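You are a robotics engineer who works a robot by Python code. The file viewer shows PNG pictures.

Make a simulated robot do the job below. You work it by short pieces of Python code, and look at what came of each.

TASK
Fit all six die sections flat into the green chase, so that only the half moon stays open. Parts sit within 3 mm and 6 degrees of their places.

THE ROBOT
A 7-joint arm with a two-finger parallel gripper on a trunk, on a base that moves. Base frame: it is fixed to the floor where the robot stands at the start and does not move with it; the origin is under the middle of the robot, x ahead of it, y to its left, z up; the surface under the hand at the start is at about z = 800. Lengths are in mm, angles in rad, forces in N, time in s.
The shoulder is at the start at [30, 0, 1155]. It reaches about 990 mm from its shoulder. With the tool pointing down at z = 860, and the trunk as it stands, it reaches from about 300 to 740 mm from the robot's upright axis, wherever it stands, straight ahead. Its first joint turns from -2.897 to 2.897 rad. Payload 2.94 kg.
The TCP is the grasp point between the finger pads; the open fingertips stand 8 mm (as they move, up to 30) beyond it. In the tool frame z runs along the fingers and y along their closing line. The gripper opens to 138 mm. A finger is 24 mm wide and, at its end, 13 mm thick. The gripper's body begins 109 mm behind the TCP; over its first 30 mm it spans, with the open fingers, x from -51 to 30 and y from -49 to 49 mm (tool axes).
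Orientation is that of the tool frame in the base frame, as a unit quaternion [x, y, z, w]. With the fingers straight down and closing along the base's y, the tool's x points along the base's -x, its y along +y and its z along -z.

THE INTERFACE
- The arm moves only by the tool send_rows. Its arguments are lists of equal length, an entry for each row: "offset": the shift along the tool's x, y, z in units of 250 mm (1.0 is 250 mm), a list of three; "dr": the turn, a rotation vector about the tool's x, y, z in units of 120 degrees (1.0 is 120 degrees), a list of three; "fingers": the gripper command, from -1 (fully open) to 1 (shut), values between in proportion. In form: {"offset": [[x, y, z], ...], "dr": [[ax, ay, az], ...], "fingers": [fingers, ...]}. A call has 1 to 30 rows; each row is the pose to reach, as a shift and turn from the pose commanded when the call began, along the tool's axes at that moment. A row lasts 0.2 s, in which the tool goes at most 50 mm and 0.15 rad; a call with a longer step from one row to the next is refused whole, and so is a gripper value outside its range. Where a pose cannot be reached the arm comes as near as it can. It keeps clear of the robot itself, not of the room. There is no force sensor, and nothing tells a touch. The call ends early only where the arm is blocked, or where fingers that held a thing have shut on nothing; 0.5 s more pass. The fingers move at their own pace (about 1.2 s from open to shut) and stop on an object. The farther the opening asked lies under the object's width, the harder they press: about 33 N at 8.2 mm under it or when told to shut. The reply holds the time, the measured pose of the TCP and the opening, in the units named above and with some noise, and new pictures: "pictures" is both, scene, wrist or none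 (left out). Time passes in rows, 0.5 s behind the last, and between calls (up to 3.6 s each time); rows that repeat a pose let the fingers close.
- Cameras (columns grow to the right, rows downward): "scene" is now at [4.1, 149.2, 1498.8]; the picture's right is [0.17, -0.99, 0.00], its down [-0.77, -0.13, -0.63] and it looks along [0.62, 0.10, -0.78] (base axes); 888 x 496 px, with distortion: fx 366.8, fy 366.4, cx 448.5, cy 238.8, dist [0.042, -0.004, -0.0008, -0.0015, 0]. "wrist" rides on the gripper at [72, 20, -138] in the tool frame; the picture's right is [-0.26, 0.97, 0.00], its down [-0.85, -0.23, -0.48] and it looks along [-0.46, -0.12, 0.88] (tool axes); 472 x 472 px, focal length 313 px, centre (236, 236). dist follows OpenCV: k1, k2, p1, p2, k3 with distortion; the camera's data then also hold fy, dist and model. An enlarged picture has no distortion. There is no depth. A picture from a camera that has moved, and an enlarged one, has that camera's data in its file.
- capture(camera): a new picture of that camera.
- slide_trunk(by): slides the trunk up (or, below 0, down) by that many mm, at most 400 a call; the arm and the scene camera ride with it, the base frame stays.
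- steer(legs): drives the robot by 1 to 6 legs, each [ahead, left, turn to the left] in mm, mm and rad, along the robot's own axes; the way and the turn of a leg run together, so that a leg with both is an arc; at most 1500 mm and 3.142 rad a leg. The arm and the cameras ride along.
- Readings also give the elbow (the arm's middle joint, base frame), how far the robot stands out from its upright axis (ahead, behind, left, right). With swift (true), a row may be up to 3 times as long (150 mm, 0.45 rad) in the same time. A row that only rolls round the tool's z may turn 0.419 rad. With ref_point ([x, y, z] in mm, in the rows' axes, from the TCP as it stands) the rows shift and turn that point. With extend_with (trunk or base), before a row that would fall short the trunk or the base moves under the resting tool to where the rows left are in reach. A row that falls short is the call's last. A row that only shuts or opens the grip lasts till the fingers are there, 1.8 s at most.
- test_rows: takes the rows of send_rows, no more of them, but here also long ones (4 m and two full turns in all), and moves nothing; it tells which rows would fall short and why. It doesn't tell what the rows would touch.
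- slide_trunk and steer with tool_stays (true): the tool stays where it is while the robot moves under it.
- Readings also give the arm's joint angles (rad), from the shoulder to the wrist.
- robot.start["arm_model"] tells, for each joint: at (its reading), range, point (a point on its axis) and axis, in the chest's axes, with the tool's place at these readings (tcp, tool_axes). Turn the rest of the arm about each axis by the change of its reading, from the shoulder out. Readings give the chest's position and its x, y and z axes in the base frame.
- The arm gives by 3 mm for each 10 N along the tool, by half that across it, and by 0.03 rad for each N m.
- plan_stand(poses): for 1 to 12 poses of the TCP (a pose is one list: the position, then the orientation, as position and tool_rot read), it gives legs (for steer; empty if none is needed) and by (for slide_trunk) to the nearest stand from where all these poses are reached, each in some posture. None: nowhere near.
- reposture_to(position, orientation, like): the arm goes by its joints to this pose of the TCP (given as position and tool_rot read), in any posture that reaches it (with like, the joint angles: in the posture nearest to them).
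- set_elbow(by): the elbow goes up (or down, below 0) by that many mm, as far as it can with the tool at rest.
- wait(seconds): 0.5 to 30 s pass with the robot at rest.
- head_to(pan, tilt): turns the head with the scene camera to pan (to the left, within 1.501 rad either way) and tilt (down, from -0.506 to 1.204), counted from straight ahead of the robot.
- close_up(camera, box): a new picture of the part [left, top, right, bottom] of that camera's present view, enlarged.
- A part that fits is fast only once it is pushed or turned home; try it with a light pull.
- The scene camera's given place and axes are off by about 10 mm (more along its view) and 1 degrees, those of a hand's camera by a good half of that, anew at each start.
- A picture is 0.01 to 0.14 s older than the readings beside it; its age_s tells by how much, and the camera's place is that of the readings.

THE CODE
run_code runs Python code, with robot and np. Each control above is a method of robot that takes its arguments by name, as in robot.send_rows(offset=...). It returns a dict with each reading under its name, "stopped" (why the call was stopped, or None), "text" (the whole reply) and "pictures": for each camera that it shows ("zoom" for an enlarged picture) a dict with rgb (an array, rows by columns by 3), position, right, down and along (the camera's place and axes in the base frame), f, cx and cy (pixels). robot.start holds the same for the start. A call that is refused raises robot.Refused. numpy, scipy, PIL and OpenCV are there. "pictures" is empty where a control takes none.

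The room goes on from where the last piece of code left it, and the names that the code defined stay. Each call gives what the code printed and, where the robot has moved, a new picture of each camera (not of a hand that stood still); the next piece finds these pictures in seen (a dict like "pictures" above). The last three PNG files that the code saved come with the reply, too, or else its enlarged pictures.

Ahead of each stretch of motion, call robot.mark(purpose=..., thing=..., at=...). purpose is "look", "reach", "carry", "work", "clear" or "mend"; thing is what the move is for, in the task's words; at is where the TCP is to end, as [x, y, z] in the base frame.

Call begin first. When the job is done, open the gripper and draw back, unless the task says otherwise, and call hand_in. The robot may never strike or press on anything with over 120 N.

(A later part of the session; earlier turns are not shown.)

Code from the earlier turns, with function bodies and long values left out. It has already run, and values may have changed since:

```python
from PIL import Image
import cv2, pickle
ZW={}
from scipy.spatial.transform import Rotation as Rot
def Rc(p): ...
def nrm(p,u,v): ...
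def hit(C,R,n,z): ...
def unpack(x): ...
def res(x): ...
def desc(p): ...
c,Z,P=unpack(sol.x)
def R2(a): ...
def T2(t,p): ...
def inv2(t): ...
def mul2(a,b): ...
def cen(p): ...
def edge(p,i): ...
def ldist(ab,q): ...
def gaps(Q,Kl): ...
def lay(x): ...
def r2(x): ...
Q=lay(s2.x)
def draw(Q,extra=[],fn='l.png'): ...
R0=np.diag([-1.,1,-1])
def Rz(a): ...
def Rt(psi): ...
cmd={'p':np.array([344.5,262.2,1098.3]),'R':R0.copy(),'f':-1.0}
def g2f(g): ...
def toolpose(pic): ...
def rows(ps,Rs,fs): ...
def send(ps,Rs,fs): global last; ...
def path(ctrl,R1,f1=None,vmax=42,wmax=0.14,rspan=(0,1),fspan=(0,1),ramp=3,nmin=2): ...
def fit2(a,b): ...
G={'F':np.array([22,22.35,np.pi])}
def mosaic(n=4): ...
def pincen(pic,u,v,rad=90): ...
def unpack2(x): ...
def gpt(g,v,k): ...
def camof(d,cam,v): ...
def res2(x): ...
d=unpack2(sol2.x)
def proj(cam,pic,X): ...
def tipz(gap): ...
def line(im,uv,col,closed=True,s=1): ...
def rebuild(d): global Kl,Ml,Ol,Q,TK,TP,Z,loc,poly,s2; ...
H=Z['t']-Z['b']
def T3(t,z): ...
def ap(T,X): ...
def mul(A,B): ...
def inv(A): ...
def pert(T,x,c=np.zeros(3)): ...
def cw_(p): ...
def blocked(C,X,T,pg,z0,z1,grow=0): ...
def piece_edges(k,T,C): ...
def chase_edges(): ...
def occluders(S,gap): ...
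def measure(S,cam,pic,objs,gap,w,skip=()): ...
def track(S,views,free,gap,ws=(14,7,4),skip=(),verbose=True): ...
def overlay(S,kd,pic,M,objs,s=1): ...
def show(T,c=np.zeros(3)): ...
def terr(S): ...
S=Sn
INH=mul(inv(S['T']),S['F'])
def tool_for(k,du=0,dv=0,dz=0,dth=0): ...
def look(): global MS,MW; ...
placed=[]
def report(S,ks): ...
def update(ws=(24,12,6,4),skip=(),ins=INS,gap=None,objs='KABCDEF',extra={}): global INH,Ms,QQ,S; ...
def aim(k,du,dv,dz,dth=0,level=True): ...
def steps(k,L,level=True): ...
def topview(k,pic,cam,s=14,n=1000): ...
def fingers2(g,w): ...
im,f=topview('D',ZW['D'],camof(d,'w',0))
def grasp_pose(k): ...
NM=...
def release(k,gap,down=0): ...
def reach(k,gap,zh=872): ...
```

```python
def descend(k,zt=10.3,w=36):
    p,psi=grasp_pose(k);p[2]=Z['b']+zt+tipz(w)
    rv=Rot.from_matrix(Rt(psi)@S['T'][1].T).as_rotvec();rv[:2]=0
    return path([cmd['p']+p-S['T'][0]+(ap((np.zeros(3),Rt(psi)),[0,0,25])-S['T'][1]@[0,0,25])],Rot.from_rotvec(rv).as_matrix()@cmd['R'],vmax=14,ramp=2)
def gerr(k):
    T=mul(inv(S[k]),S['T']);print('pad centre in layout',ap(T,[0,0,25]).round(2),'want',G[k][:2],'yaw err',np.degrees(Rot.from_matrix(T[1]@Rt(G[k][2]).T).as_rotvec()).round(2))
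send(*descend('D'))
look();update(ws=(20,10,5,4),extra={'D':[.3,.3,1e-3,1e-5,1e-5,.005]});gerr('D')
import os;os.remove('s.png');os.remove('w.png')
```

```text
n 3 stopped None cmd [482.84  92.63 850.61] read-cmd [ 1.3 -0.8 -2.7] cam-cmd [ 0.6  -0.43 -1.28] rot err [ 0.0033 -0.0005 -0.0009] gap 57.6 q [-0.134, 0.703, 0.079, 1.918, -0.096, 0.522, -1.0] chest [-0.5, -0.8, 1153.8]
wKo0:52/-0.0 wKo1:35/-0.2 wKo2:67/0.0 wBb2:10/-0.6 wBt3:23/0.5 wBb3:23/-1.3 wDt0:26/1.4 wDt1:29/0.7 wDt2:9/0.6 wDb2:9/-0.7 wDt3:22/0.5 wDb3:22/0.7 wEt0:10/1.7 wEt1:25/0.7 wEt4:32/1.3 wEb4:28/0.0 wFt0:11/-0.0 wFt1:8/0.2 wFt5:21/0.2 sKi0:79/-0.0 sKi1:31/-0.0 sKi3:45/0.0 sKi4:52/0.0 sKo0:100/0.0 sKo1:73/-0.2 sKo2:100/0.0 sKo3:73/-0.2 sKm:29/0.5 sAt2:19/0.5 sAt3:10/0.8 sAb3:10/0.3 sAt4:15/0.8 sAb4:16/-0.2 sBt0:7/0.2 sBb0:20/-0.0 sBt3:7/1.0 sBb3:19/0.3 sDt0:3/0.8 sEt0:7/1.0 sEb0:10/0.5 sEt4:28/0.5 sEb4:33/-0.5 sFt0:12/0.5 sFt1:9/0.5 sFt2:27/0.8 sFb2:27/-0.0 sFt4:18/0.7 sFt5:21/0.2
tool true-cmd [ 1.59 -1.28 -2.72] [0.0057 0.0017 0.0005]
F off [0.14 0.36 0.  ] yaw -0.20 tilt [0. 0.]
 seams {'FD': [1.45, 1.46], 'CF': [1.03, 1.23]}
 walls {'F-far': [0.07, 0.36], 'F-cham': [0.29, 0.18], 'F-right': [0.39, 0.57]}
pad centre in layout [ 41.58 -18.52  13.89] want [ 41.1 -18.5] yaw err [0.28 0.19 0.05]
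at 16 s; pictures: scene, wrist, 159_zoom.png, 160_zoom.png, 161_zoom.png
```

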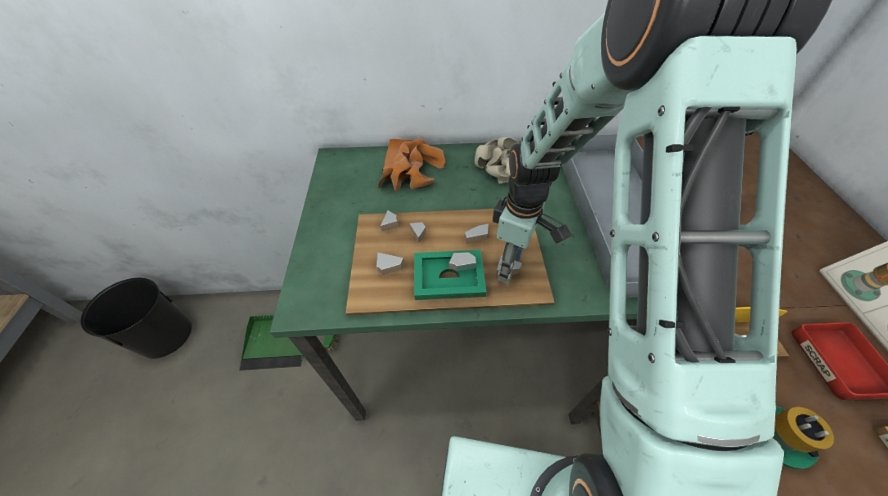

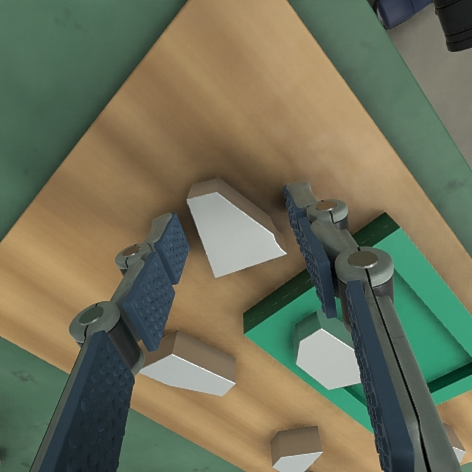

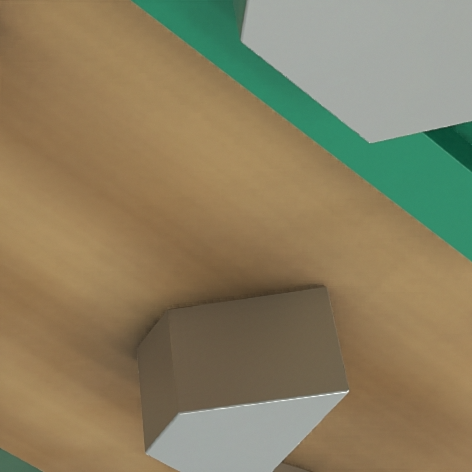

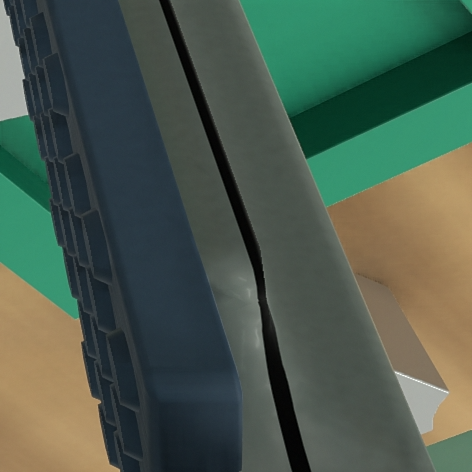

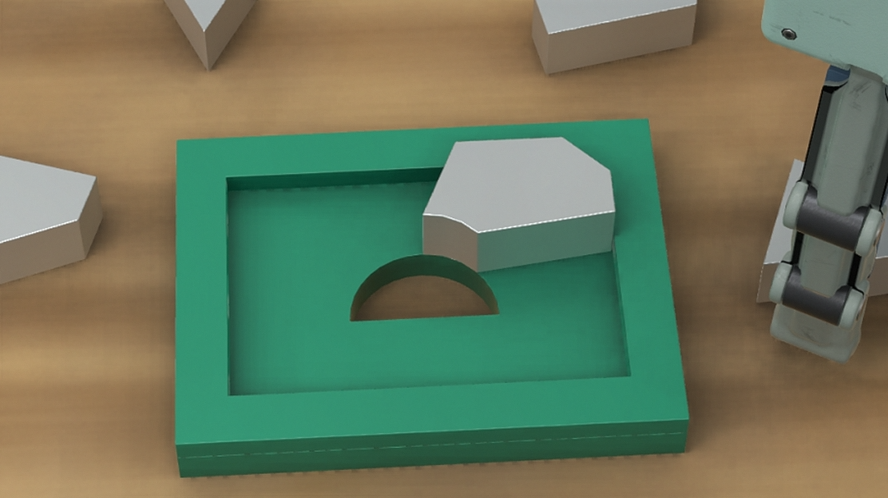

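```python
def grip(k,dp=(0,0,0),pre=None):
    global INH
    p=cmd['p']+dp
    if pre: send([p,p],[cmd['R']]*2,[g2f(pre),1.0])
    else: send([p],[cmd['R']],[1.0])
    look();update(ws=(24,12,6,4),extra={k:[1.5,1.5,.2,.006,.006,.04]});gerr(k)
    S['held']=k;INH=mul(inv(S['T']),S[k]);print(show(S[k],np.r_[cen(Q[k]),0]));os.remove('s.png')
grip('D',(0,0,0.8),48)
```

```text
n 2 stopped None cmd [482.84  92.63 851.41] read-cmd [ 1.3 -2.1  0.3] cam-cmd [ 0.34 -0.63  0.24] rot err [ 0.0034 -0.001   0.001 ] gap 37.5 q [-0.134, 0.7, 0.079, 1.92, -0.096, 0.525, -1.0] chest [-0.6, -0.9, 1153.8]
wKi0:66/0.1 wKi1:5/0.5 wKi4:9/-0.3 wKo0:53/-0.0 wKo1:30/0.0 wKo2:25/-0.0 wKo3:6/0.2 wBb2:10/-0.0 wBt3:10/0.7 wBb3:10/-0.9 wDt0:21/0.3 wDt1:12/1.0 wDt2:9/0.8 wDb2:9/0.5 wDt3:19/0.0 wDb3:20/1.0 wEt0:10/1.8 wEt1:15/1.0 wEt4:22/1.0 wEb4:17/-0.3 sKi0:79/-0.2 sKi1:28/0.0 sKi3:45/0.0 sKi4:52/0.0 sKo0:100/0.0 sKo1:73/-0.2 sKo2:100/0.0 sKo3:73/-0.2 sKm:29/0.5 sAt2:19/0.5 sAt3:10/0.8 sAb3:10/0.3 sAt4:15/0.8 sAb4:16/-0.3 sBt0:7/0.2 sBb0:20/-0.0 sBt3:7/1.0 sBb3:19/0.3 sDt0:19/0.9 sEt0:7/1.0 sEb0:10/0.5 sEt4:28/0.5 sEb4:33/-0.5 sFt0:12/0.4 sFt1:9/0.4 sFt2:27/0.8 sFb2:27/-0.2 sFt4:18/0.8 sFt5:21/0.2
tool true-cmd [ 1.66 -1.34 -1.71] [0.0045 0.0007 0.0003]
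F off [0.2  0.35 0.  ] yaw -0.39 tilt [0. 0.]
 seams {'FD': [1.49, 1.35], 'CF': [1.02, 1.31]}
 walls {'F-far': [0.02, 0.41], 'F-cham': [0.25, 0.2], 'F-right': [0.32, 0.56]}
pad centre in layout [ 41.19 -18.63  15.64] want [ 41.1 -18.5] yaw err [-0.09  0.09  0.72]
[488.63  96.03 809.09] yaw -17.42 tilt [ 0.32 -0.07]
at 17 s; pictures: scene, wrist, w.png
```

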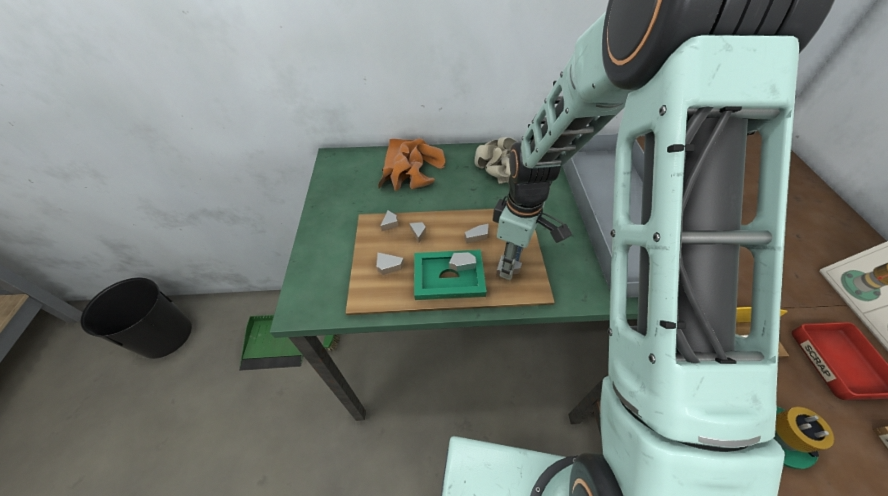

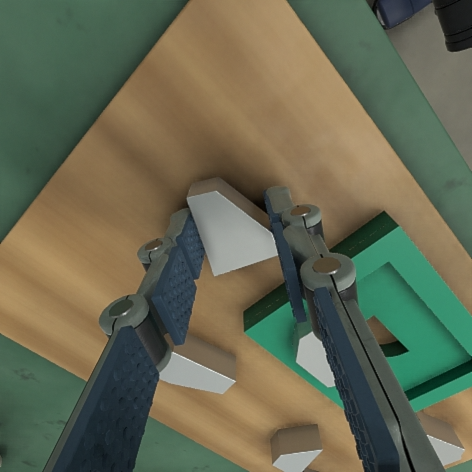

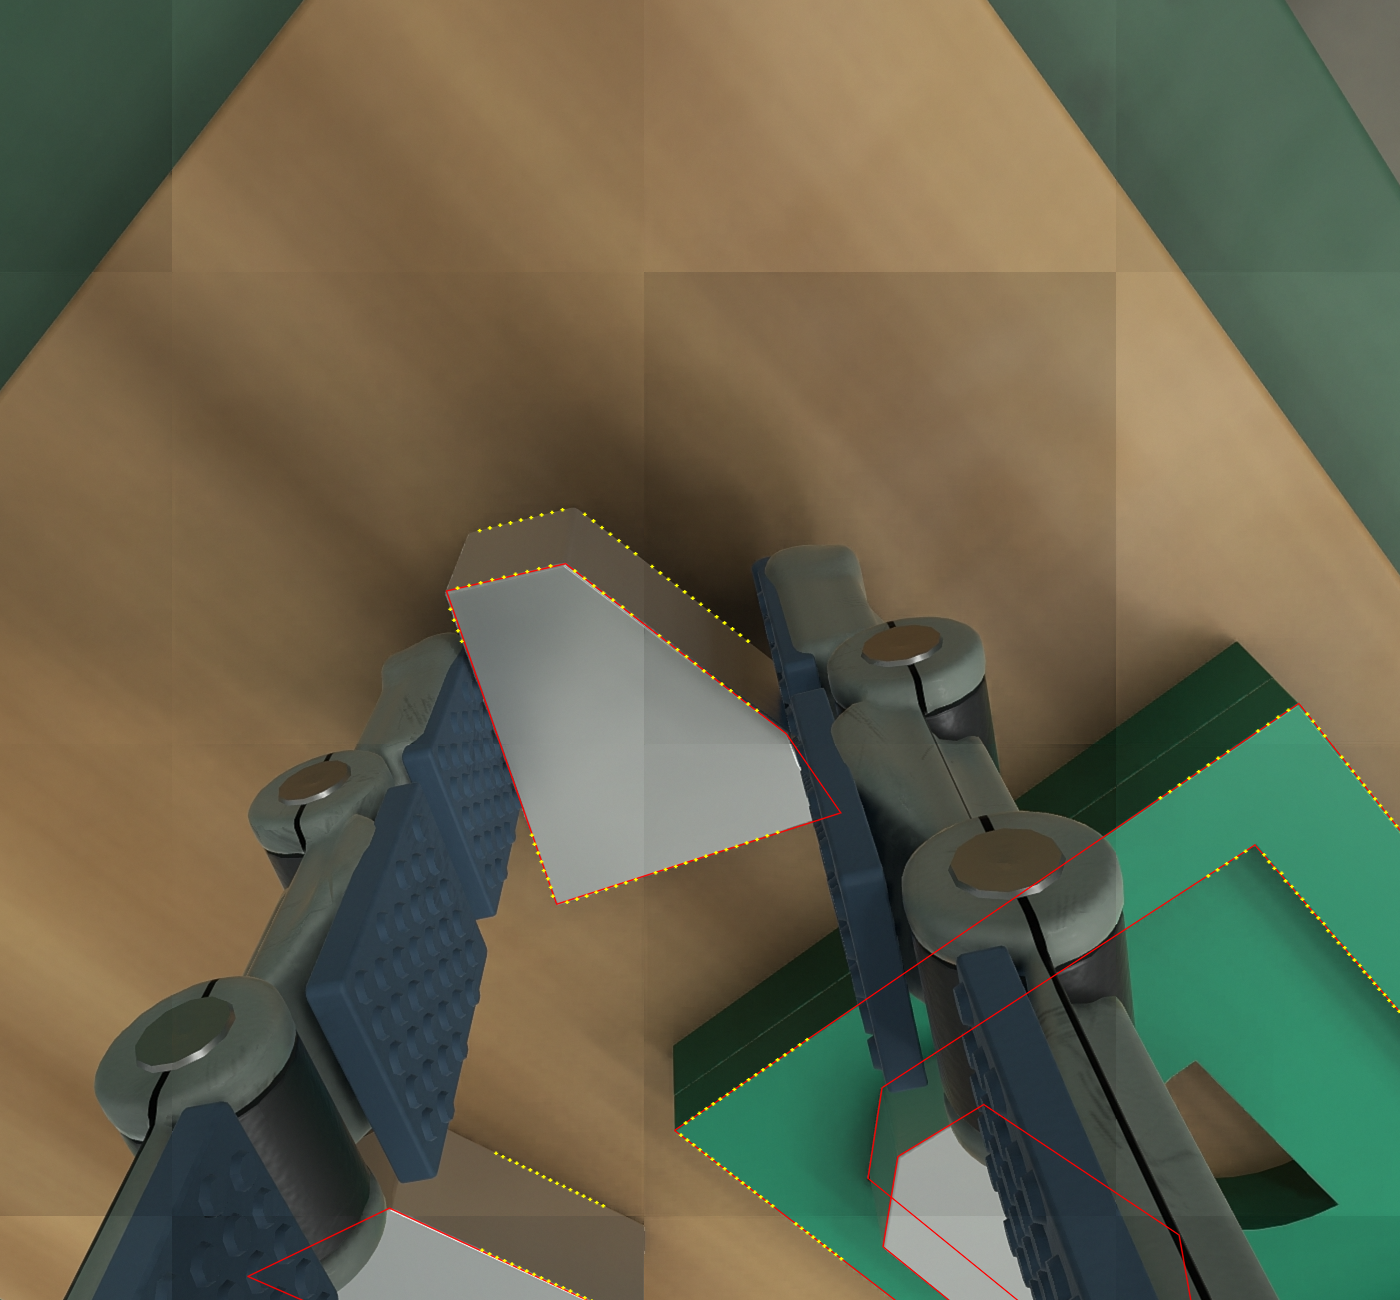

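```python
BIAS=np.array([1.2,-0.6,-1.6])
def outline(p,n=10): return np.vstack([np.linspace(*edge(p,i),n,endpoint=False) for i in range(len(p))])
def sdist(X,T,pg,z0,z1):
    x=ap(inv(T),X);pg=cw_(pg);e=np.roll(pg,-1,0)-pg;n=np.c_[-e[:,1],e[:,0]]/np.linalg.norm(e,axis=1)[:,None]
    return np.maximum((x[:,:2]@n.T-(n*pg).sum(1)).max(1),x[:,2]-z1).min()
def clearance(tr,gap):
    k=S['held'];o=outline(Q[k],25);X=ap(INH,np.c_[o,np.zeros(len(o))])
    f=np.vstack([outline(p) for p in fingers2(np.zeros(3),gap)]);X=np.vstack([X,np.c_[f,np.full(len(f),30)]])
    O=[o for o in occluders(S,gap) if o[0] not in(k,'T')];ps=[cmd['p']]+tr[0];Rs=[cmd['R']]+tr[1];out=[]
    for i in range(len(ps)-1):
        m=min((sdist((1-t)*ap((ps[i]+BIAS,Rs[i]),X)+t*ap((ps[i+1]+BIAS,Rs[i+1]),X),*o[1:5]),o[0]) for t in np.linspace(0,1,6) for o in O);out.append('%s%.0f'%(m[1],m[0]))
    print('clearance',out);return min(float(q[1:]) for q in out)
def carry(k,du,dv,dz,ztop=905):
    pt,Rg=tool_for(k,du,dv,dz);psi=Rot.from_matrix(Rg@R0.T).as_rotvec()[2];pt=pt-BIAS;p0=cmd['p'].copy();print('psi',np.degrees(psi))
    ps,Rs,fs=path([p0+[0,0,20],[p0[0],p0[1],ztop],[pt[0],pt[1],ztop],pt+[0,0,14],pt+[0,0,2.5]],Rt(psi),rspan=(.2,.74),vmax=30)
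    tr=(ps+[pt],Rs+Rs[-1:],fs+fs[-1:])
    t=robot.test_rows(**rows(*tr))['text'];print(len(tr[0]),t);assert 'every row' in t;assert clearance(tr,last['finger_gap'])>=3
    robot.mark(purpose='carry',thing=NM[k],at=tool_for(k)[0].tolist());send(*tr)
carry('D',-2.2,-2.5,15)
look();update()
```

```text
psi 13.099264932050307
13 every row is in reach
clearance ['K29', 'K29', 'K28', 'K25', 'K26', 'F19', 'F20', 'F19', 'F17', 'F15', 'F3', 'F3', 'F3']
n 13 stopped None cmd [435.58 181.13 878.07] read-cmd [0.2 0.4 0.1] cam-cmd [0.08 0.48 0.22] rot err [-0.002   0.0002  0.0012] gap 37.5 q [-0.56, 0.614, -0.169, 1.99, 0.18, 0.553, 0.038] chest [0.3, 0.4, 1156.5]
wKi0:66/-0.8 wKi3:13/-0.4 wKi4:51/-0.0 wKo0:92/0.5 wKo1:28/0.1 wKo2:49/0.0 wKo3:72/0.2 wKm:3/0.5 wAb3:10/0.9 wBt0:29/1.0 wCb3:3/0.8 wDt0:21/1.0 wDt1:13/1.1 wDt2:9/-1.3 wDb2:9/-0.3 wDt3:19/0.1 wDb3:20/0.8 wEt0:10/1.6 wEb0:10/0.5 wEt1:21/0.7 wEt2:15/0.2 wEt3:20/0.2 wEt4:23/1.3 wEb4:31/0.0 wFt0:11/-0.0 wFt1:5/0.1 wFt5:12/-0.0 sKi0:79/0.0 sKi3:37/-0.0 sKi4:52/0.0 sKo0:100/0.0 sKo1:24/0.3 sKo2:56/-0.0 sKo3:73/-0.2 sKm:19/0.5 sAt2:19/0.5 sAt3:10/0.8 sAb3:10/0.3 sAt4:15/0.7 sAb4:17/-0.3 sBt0:8/0.4 sBb0:20/-0.1 sBt3:8/1.0 sBb3:20/0.0 sDt0:18/0.8 sDt1:6/1.2 sDt2:9/0.8 sDb2:9/0.5 sDt3:20/0.4 sDb3:21/0.4 sFt0:12/0.0 sFt1:4/-0.2
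tool true-cmd [ 0.32 -0.16  0.03] [-0.003   0.0007  0.0003]
D off [-2.6  -3.37 16.65] yaw 0.07 tilt [ 0.05 -0.22]
F off [0.32 0.48 0.  ] yaw -0.27 tilt [0. 0.]
 seams {'FD': [4.61, 4.51], 'DB': [-2.95, -2.87], 'CF': [1.13, 1.35]}
 walls {'F-far': [-0.07, 0.25], 'F-cham': [0.08, -0.02], 'F-right': [0.21, 0.41], 'D-right': [3.3, 3.09], 'D-near': [-2.85, -2.77]}
at 20 s; pictures: scene, wrist, w.png, s.png
```

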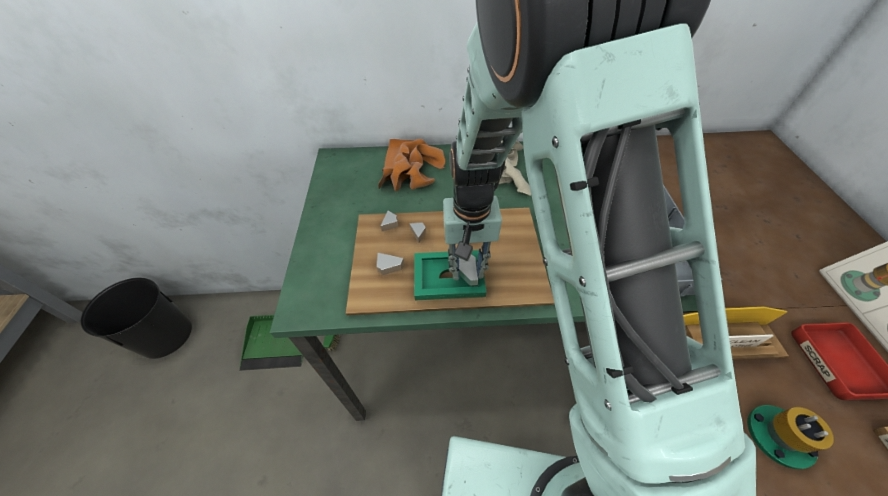

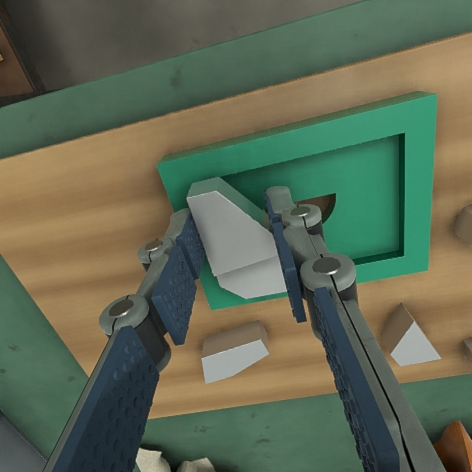

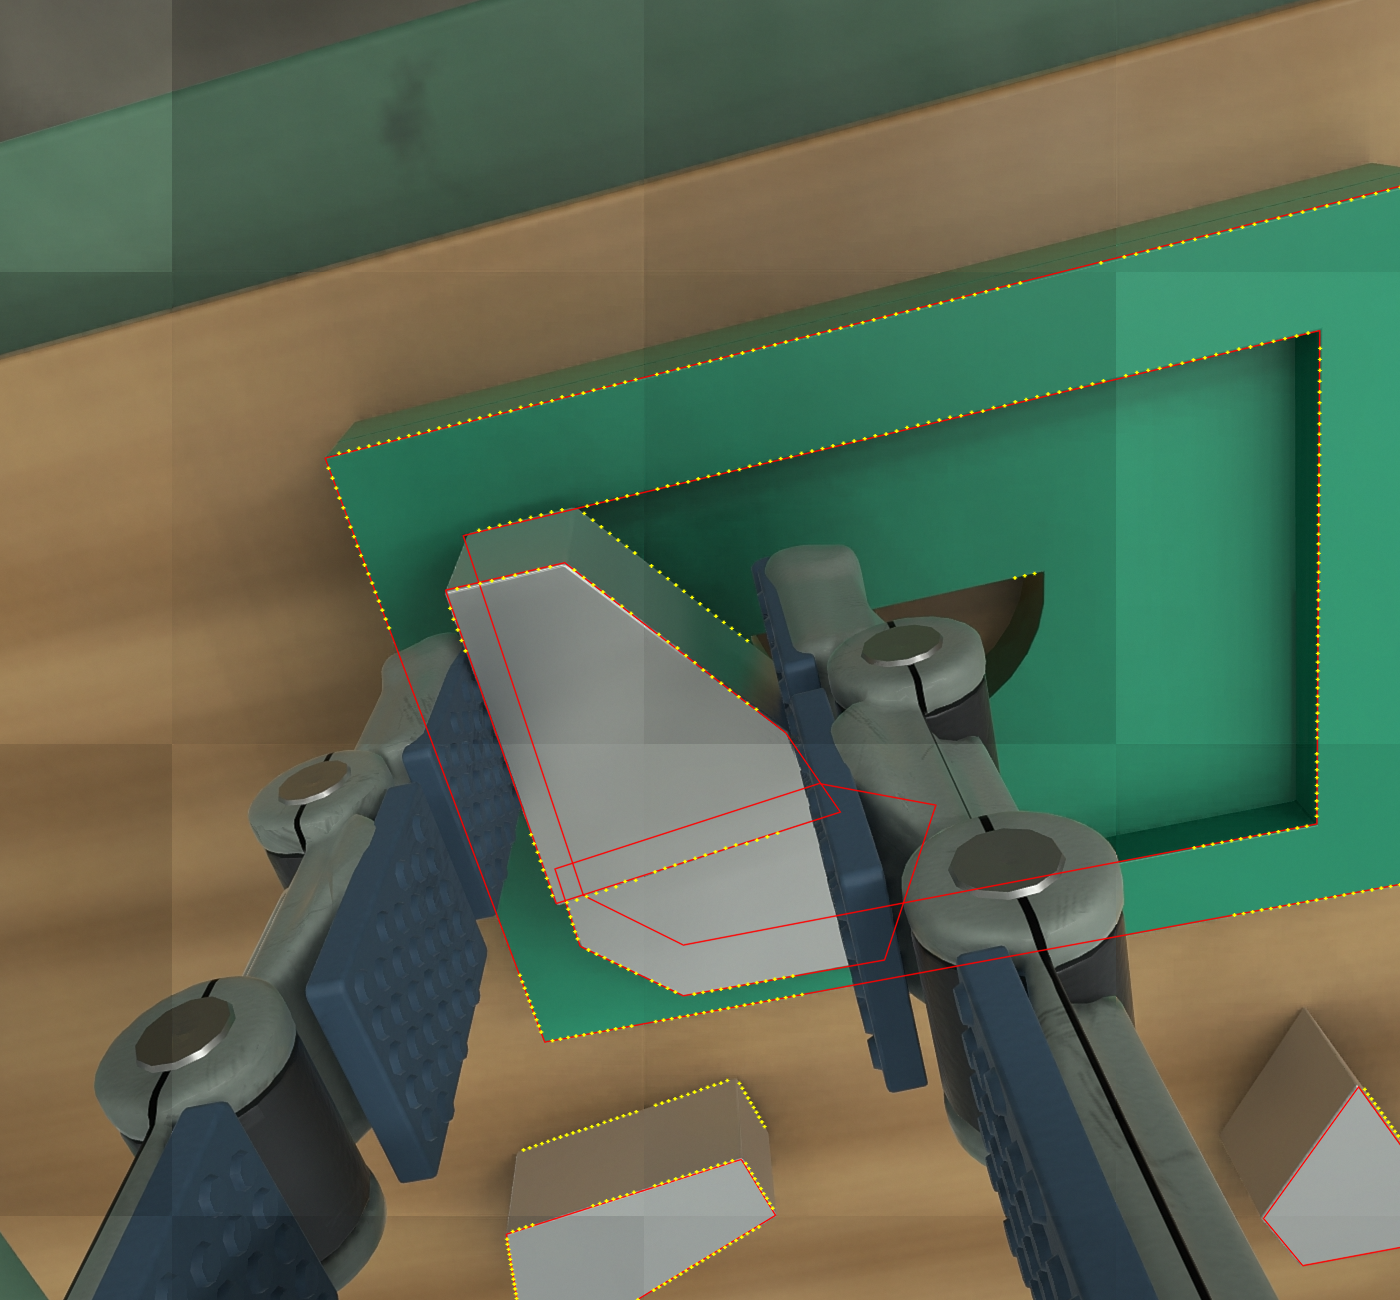

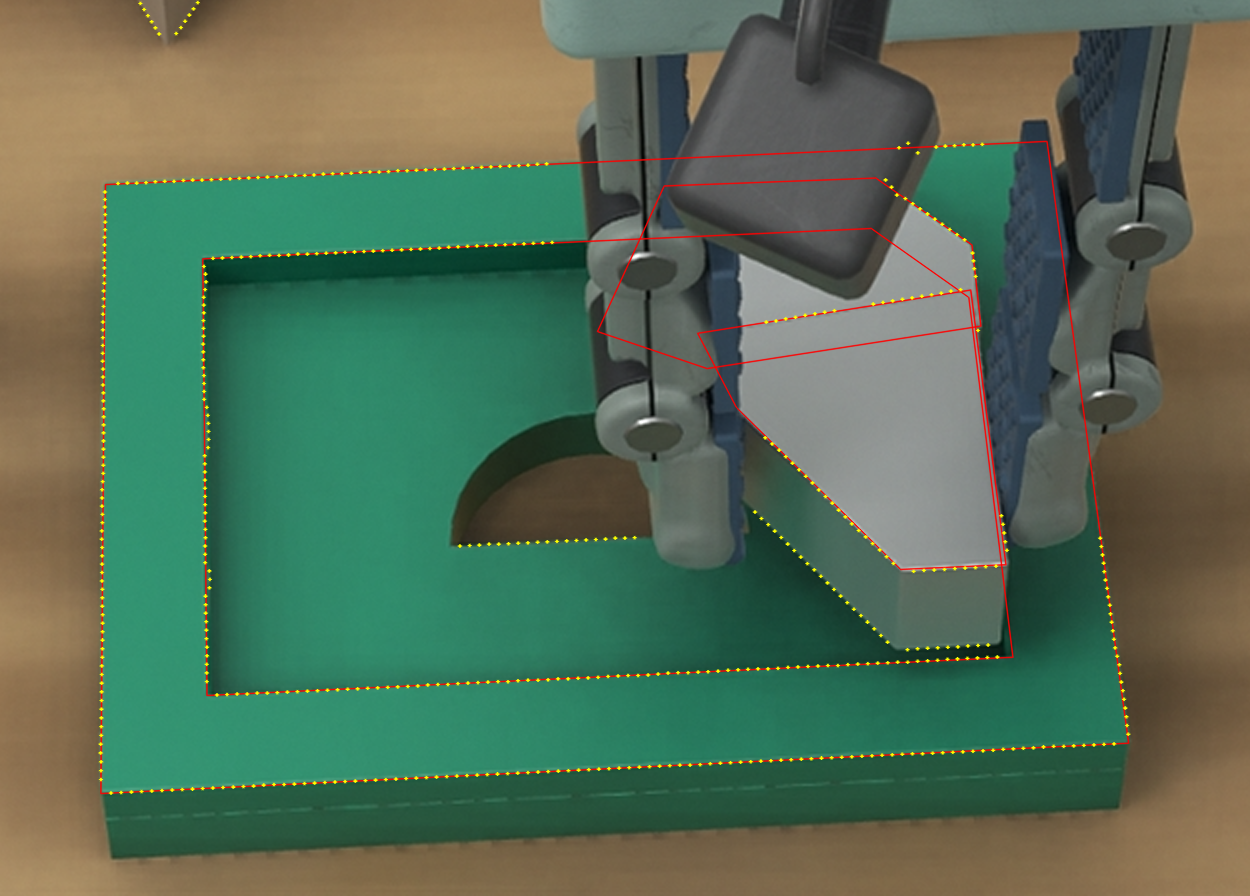

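```python
steps('D',[(-2.3,-1.6,15),(-1.9,0.2,13),(-1.8,0.5,11.5),(-1.8,0.5,10.5)],level=False)
look();update(ws=(20,10,5,4));os.remove('w.png')
```

```text
n 4 stopped None cmd [439.54 181.19 871.93] read-cmd [ 0.4 -0.6 -0. ] cam-cmd [-0.65  0.84 -0.28] rot err [-0.0032  0.0008  0.0045] gap 37.5 q [-0.553, 0.635, -0.164, 1.976, 0.183, 0.548, 0.035] chest [0.4, 0.4, 1156.5]
wKi0:77/-0.8 wKi3:15/-0.5 wKi4:51/-0.0 wKo0:92/0.5 wKo1:27/0.0 wKo2:51/0.0 wKo3:71/0.2 wKm:5/0.5 wAb3:10/1.0 wBt0:29/1.8 wBt1:3/-0.0 wBt3:3/3.0 wDt0:21/0.3 wDt1:13/1.2 wDt2:9/-1.6 wDb2:9/-0.3 wDt3:19/0.2 wDb3:20/0.9 wEt0:7/1.8 wEb0:10/0.5 wEt1:23/1.0 wEt2:15/0.2 wEt3:20/0.2 wEt4:25/1.3 wEb4:31/0.0 wFt0:10/0.0 wFt1:5/-0.0 wFt5:12/0.0 sKi0:79/-0.0 sKi3:37/0.0 sKi4:52/0.0 sKo0:100/-0.0 sKo1:25/0.0 sKo2:57/0.0 sKo3:73/-0.2 sKm:19/0.5 sAt2:19/0.5 sAt3:10/0.8 sAb3:10/0.3 sAt4:15/0.8 sAb4:17/-0.2 sBt0:8/0.5 sBb0:20/0.2 sBt3:8/0.9 sBb3:20/0.0 sDt0:18/1.0 sDt1:7/0.5 sDt2:9/1.0 sDb2:9/0.5 sDt3:20/1.0 sDb3:21/1.0 sFt0:10/0.0 sFt1:3/0.3
tool true-cmd [-0.09  0.05  0.2 ] [-0.0032  0.0014  0.0028]
D off [-2.09  0.07 10.67] yaw 0.26 tilt [ 0.07 -0.22]
F off [0.3  0.52 0.  ] yaw -0.22 tilt [0. 0.]
 seams {'FD': [1.37, 1.17], 'DB': [-0.55, -0.35], 'CF': [1.11, 1.31]}
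 walls {'F-far': [-0.1, 0.2], 'F-cham': [0.07, -0.04], 'F-right': [0.24, 0.42], 'D-right': [2.86, 2.49], 'D-near': [0.64, 0.67]}
at 21 s; pictures: scene, wrist, s.png
```

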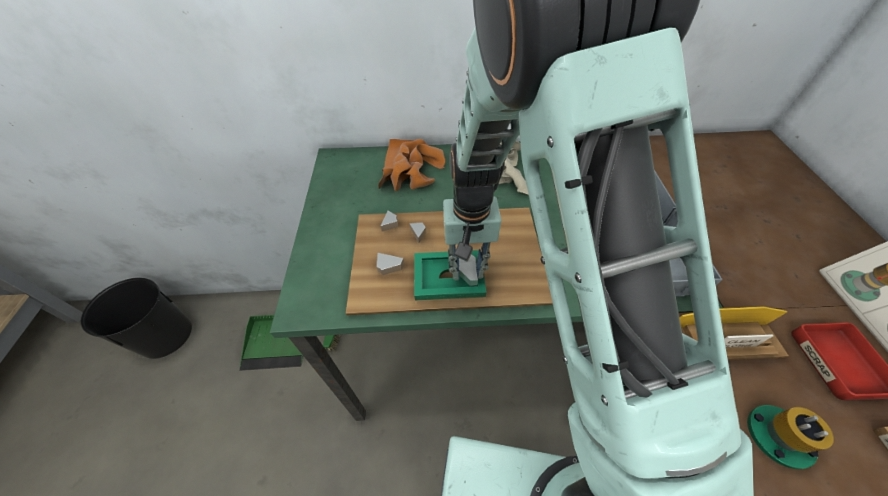

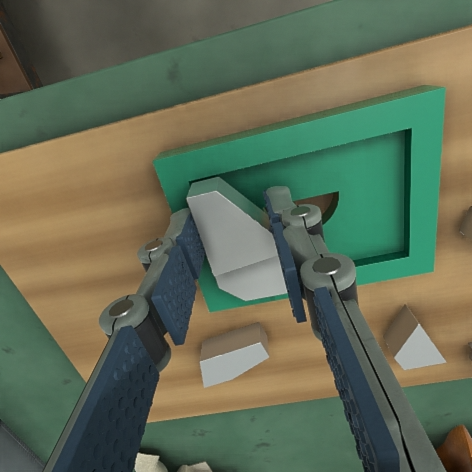

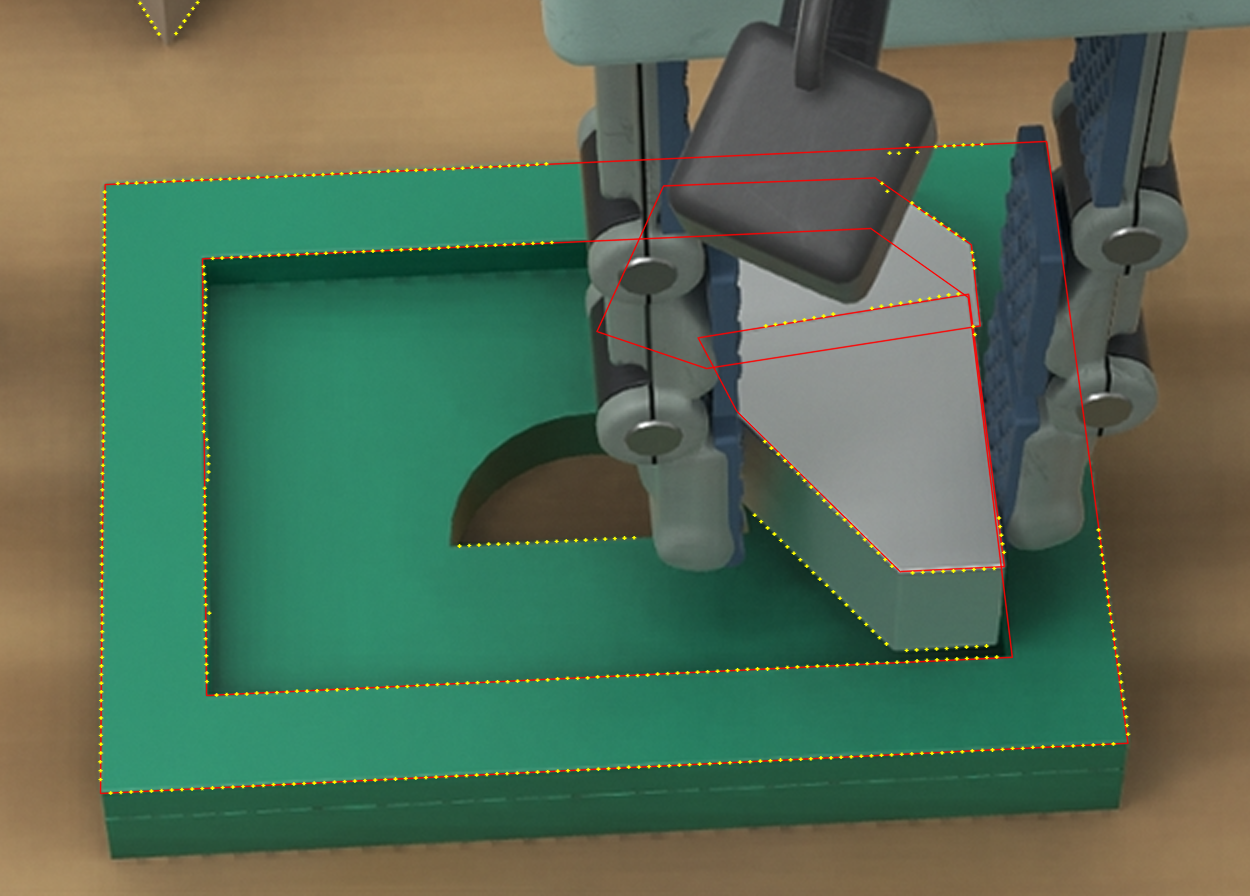

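```python
steps('D',[(-2.0,0.45,9.2,0),(-1.8,0.5,7,-.1),(-1.2,0.4,5,-.1),(-0.6,0.3,3.5,-.1)],level=False)
look();update(ws=(20,10,5,4));os.remove('w.png')
```

```text
n 4 stopped None cmd [440.09 179.82 864.76] read-cmd [ 0.5  0.6 -0.5] cam-cmd [0.19 0.78 0.75] rot err [-0.0022  0.0014  0.0018] gap 37.5 q [-0.548, 0.651, -0.161, 1.974, 0.188, 0.532, 0.035] chest [0.4, 0.4, 1156.5]
wKi0:76/-1.0 wKi3:16/-0.5 wKi4:51/-0.0 wKo0:93/0.5 wKo1:28/-0.2 wKo2:51/0.0 wKo3:71/0.2 wKm:6/0.5 wBt0:29/0.8 wBt1:5/-0.0 wBt3:5/3.0 wBb3:4/1.3 wDt0:21/0.2 wDt1:13/1.0 wDt2:9/-1.0 wDt3:19/0.2 wDb3:20/1.0 wEt0:7/1.5 wEb0:10/0.5 wEt1:24/0.7 wEt2:15/0.2 wEt3:20/0.2 wEt4:24/1.3 wEb4:31/0.0 wFt0:11/-0.0 wFt1:8/0.1 wFt5:11/-0.0 sKi0:79/0.0 sKi3:38/0.0 sKi4:52/0.0 sKo0:100/0.0 sKo1:22/-0.0 sKo2:57/0.0 sKo3:73/-0.2 sKm:20/0.5 sAt2:19/0.5 sAt3:10/0.8 sAb3:10/0.3 sAt4:15/0.8 sAb4:17/-0.2 sBt0:8/0.5 sBb0:20/0.2 sBt3:8/1.0 sBb3:20/0.0 sDt0:18/0.7 sDt1:10/1.2 sDt2:9/0.5 sDt3:20/0.2 sDb3:20/0.4 sFt0:9/-0.2 sFt1:8/0.0
tool true-cmd [ 0.28  0.37 -0.16] [-0.0029  0.0021  0.0007]
D off [-0.89  0.82  3.2 ] yaw -0.41 tilt [ 0.07 -0.17]
F off [0.22 0.85 0.  ] yaw -0.10 tilt [0. 0.]
 seams {'FD': [0.8, 1.18], 'DB': [1.02, 0.8], 'CF': [0.94, 1.09]}
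 walls {'F-far': [-0.39, -0.16], 'F-cham': [-0.11, -0.26], 'F-right': [0.32, 0.48], 'D-right': [1.4, 1.61], 'D-near': [1.21, 1.42]}
at 22 s; pictures: scene, wrist, s.png
```

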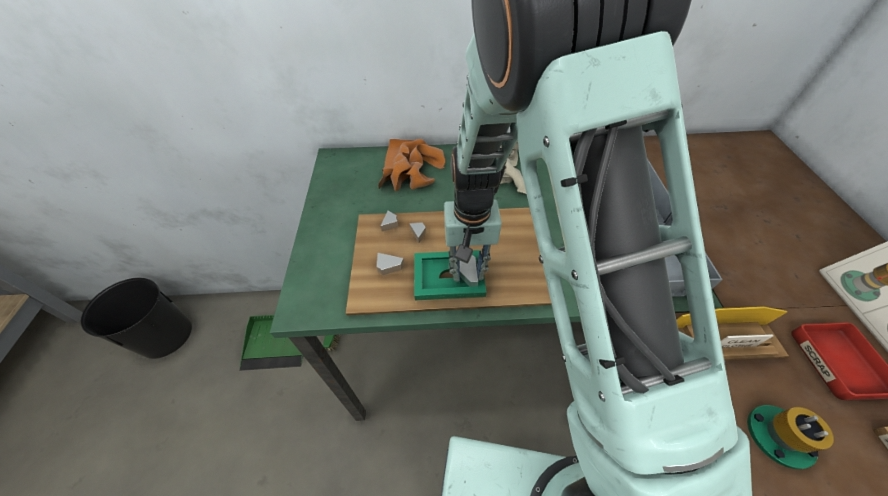

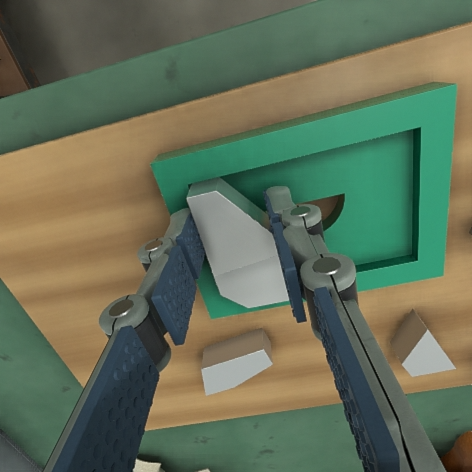

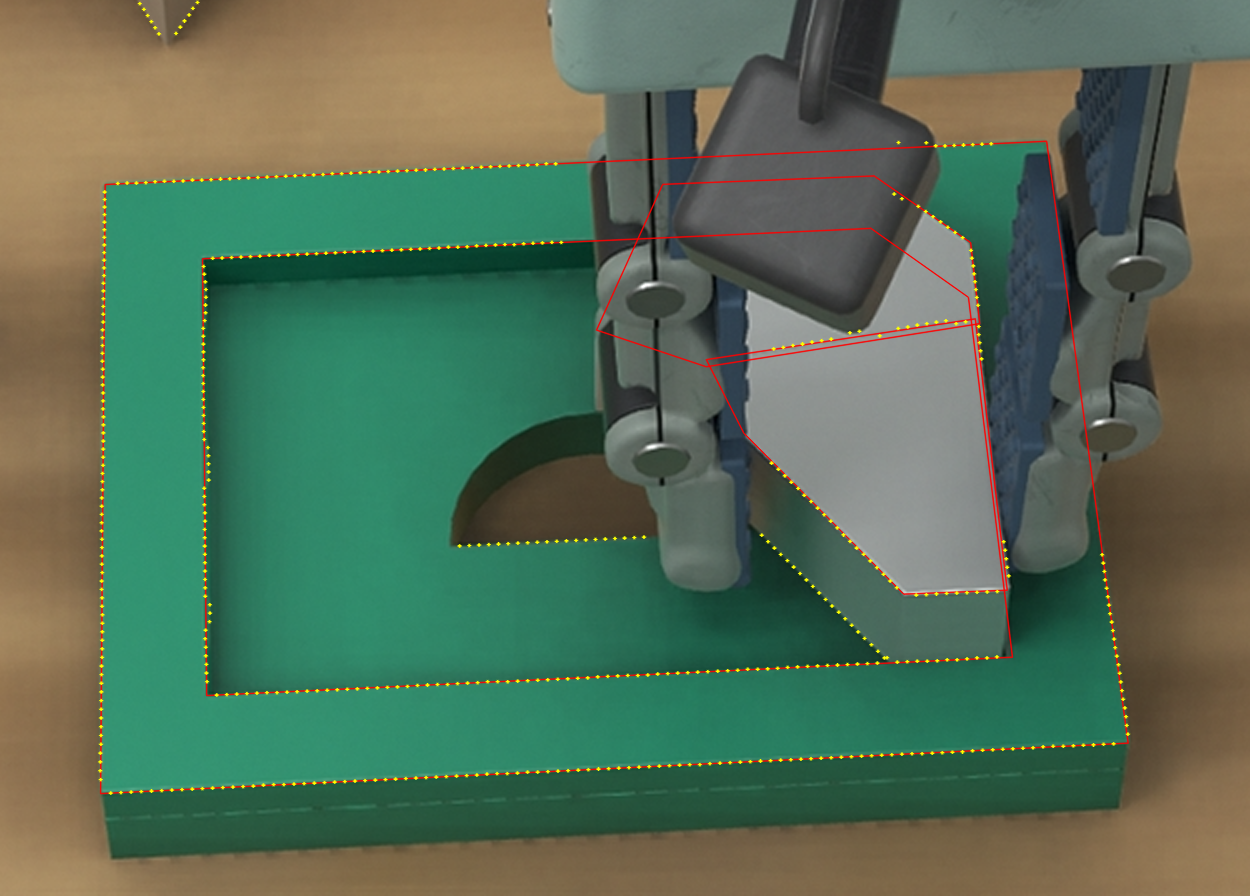

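```python
steps('D',[(0.1,0.6,2,-.1),(0.9,0.5,0.8,0),(0.9,0.5,-0.2,0)],level=False)
look();update(ws=(20,10,5,4),skip=['sF'])
```

```text
n 3 stopped None cmd [440.15 177.96 861.35] read-cmd [-0.4  0.6  1.4] cam-cmd [0.48 1.86 1.27] rot err [ 0.0014 -0.0017  0.0004] gap 37.5 q [-0.541, 0.654, -0.155, 1.976, 0.188, 0.522, 0.024] chest [-0.9, 0.6, 1154.8]
wKi0:75/-0.8 wKi3:16/-0.5 wKi4:51/-0.0 wKo0:93/0.5 wKo1:28/-0.1 wKo2:50/0.0 wKo3:71/0.2 wKm:6/0.4 wBt0:29/0.5 wBt1:5/-0.1 wBt3:5/3.0 wBb3:4/1.3 wDt0:21/0.8 wDt1:13/1.0 wDt2:9/-0.2 wDt3:20/0.2 wDb3:19/1.3 wEt0:8/1.6 wEb0:10/0.5 wEt1:24/0.7 wEt2:15/0.2 wEt3:20/0.2 wEt4:27/1.3 wEb4:32/0.0 wFt0:11/0.5 wFt1:9/-0.6 wFt2:21/0.7 wFt5:11/1.2 sKi0:79/0.0 sKi3:39/-0.0 sKi4:52/0.0 sKo0:100/0.0 sKo1:19/-0.3 sKo2:46/0.0 sKo3:73/-0.2 sKm:20/0.5 sAt2:19/0.5 sAt3:10/0.8 sAb3:10/0.3 sAt4:15/0.8 sAb4:17/-0.2 sBt0:8/0.5 sBb0:21/0.2 sBt3:8/1.0 sBb3:20/0.1 sDt0:19/0.8 sDt1:11/0.8 sDt2:9/0.5 sDt3:20/0.2 sDb3:19/0.5 sFt0:8/0.3 sFt1:9/-0.3 sFt2:20/0.1
tool true-cmd [0.39 1.09 0.72] [-0.0012  0.0005 -0.0001]
D off [0.04 1.02 0.83] yaw -0.36 tilt [ 0.37 -0.04]
F off [0.37 0.72 0.  ] yaw -0.76 tilt [ 0. -0.]
 seams {'FD': [0.78, 0.64], 'DB': [1.88, 1.69], 'CF': [0.9, 1.38]}
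 walls {'F-far': [-0.47, 0.14], 'F-cham': [-0.15, -0.07], 'F-right': [0.13, 0.46], 'D-right': [0.49, 0.65], 'D-near': [1.43, 1.62]}
at 23 s; pictures: scene, wrist, w.png, s.png
```

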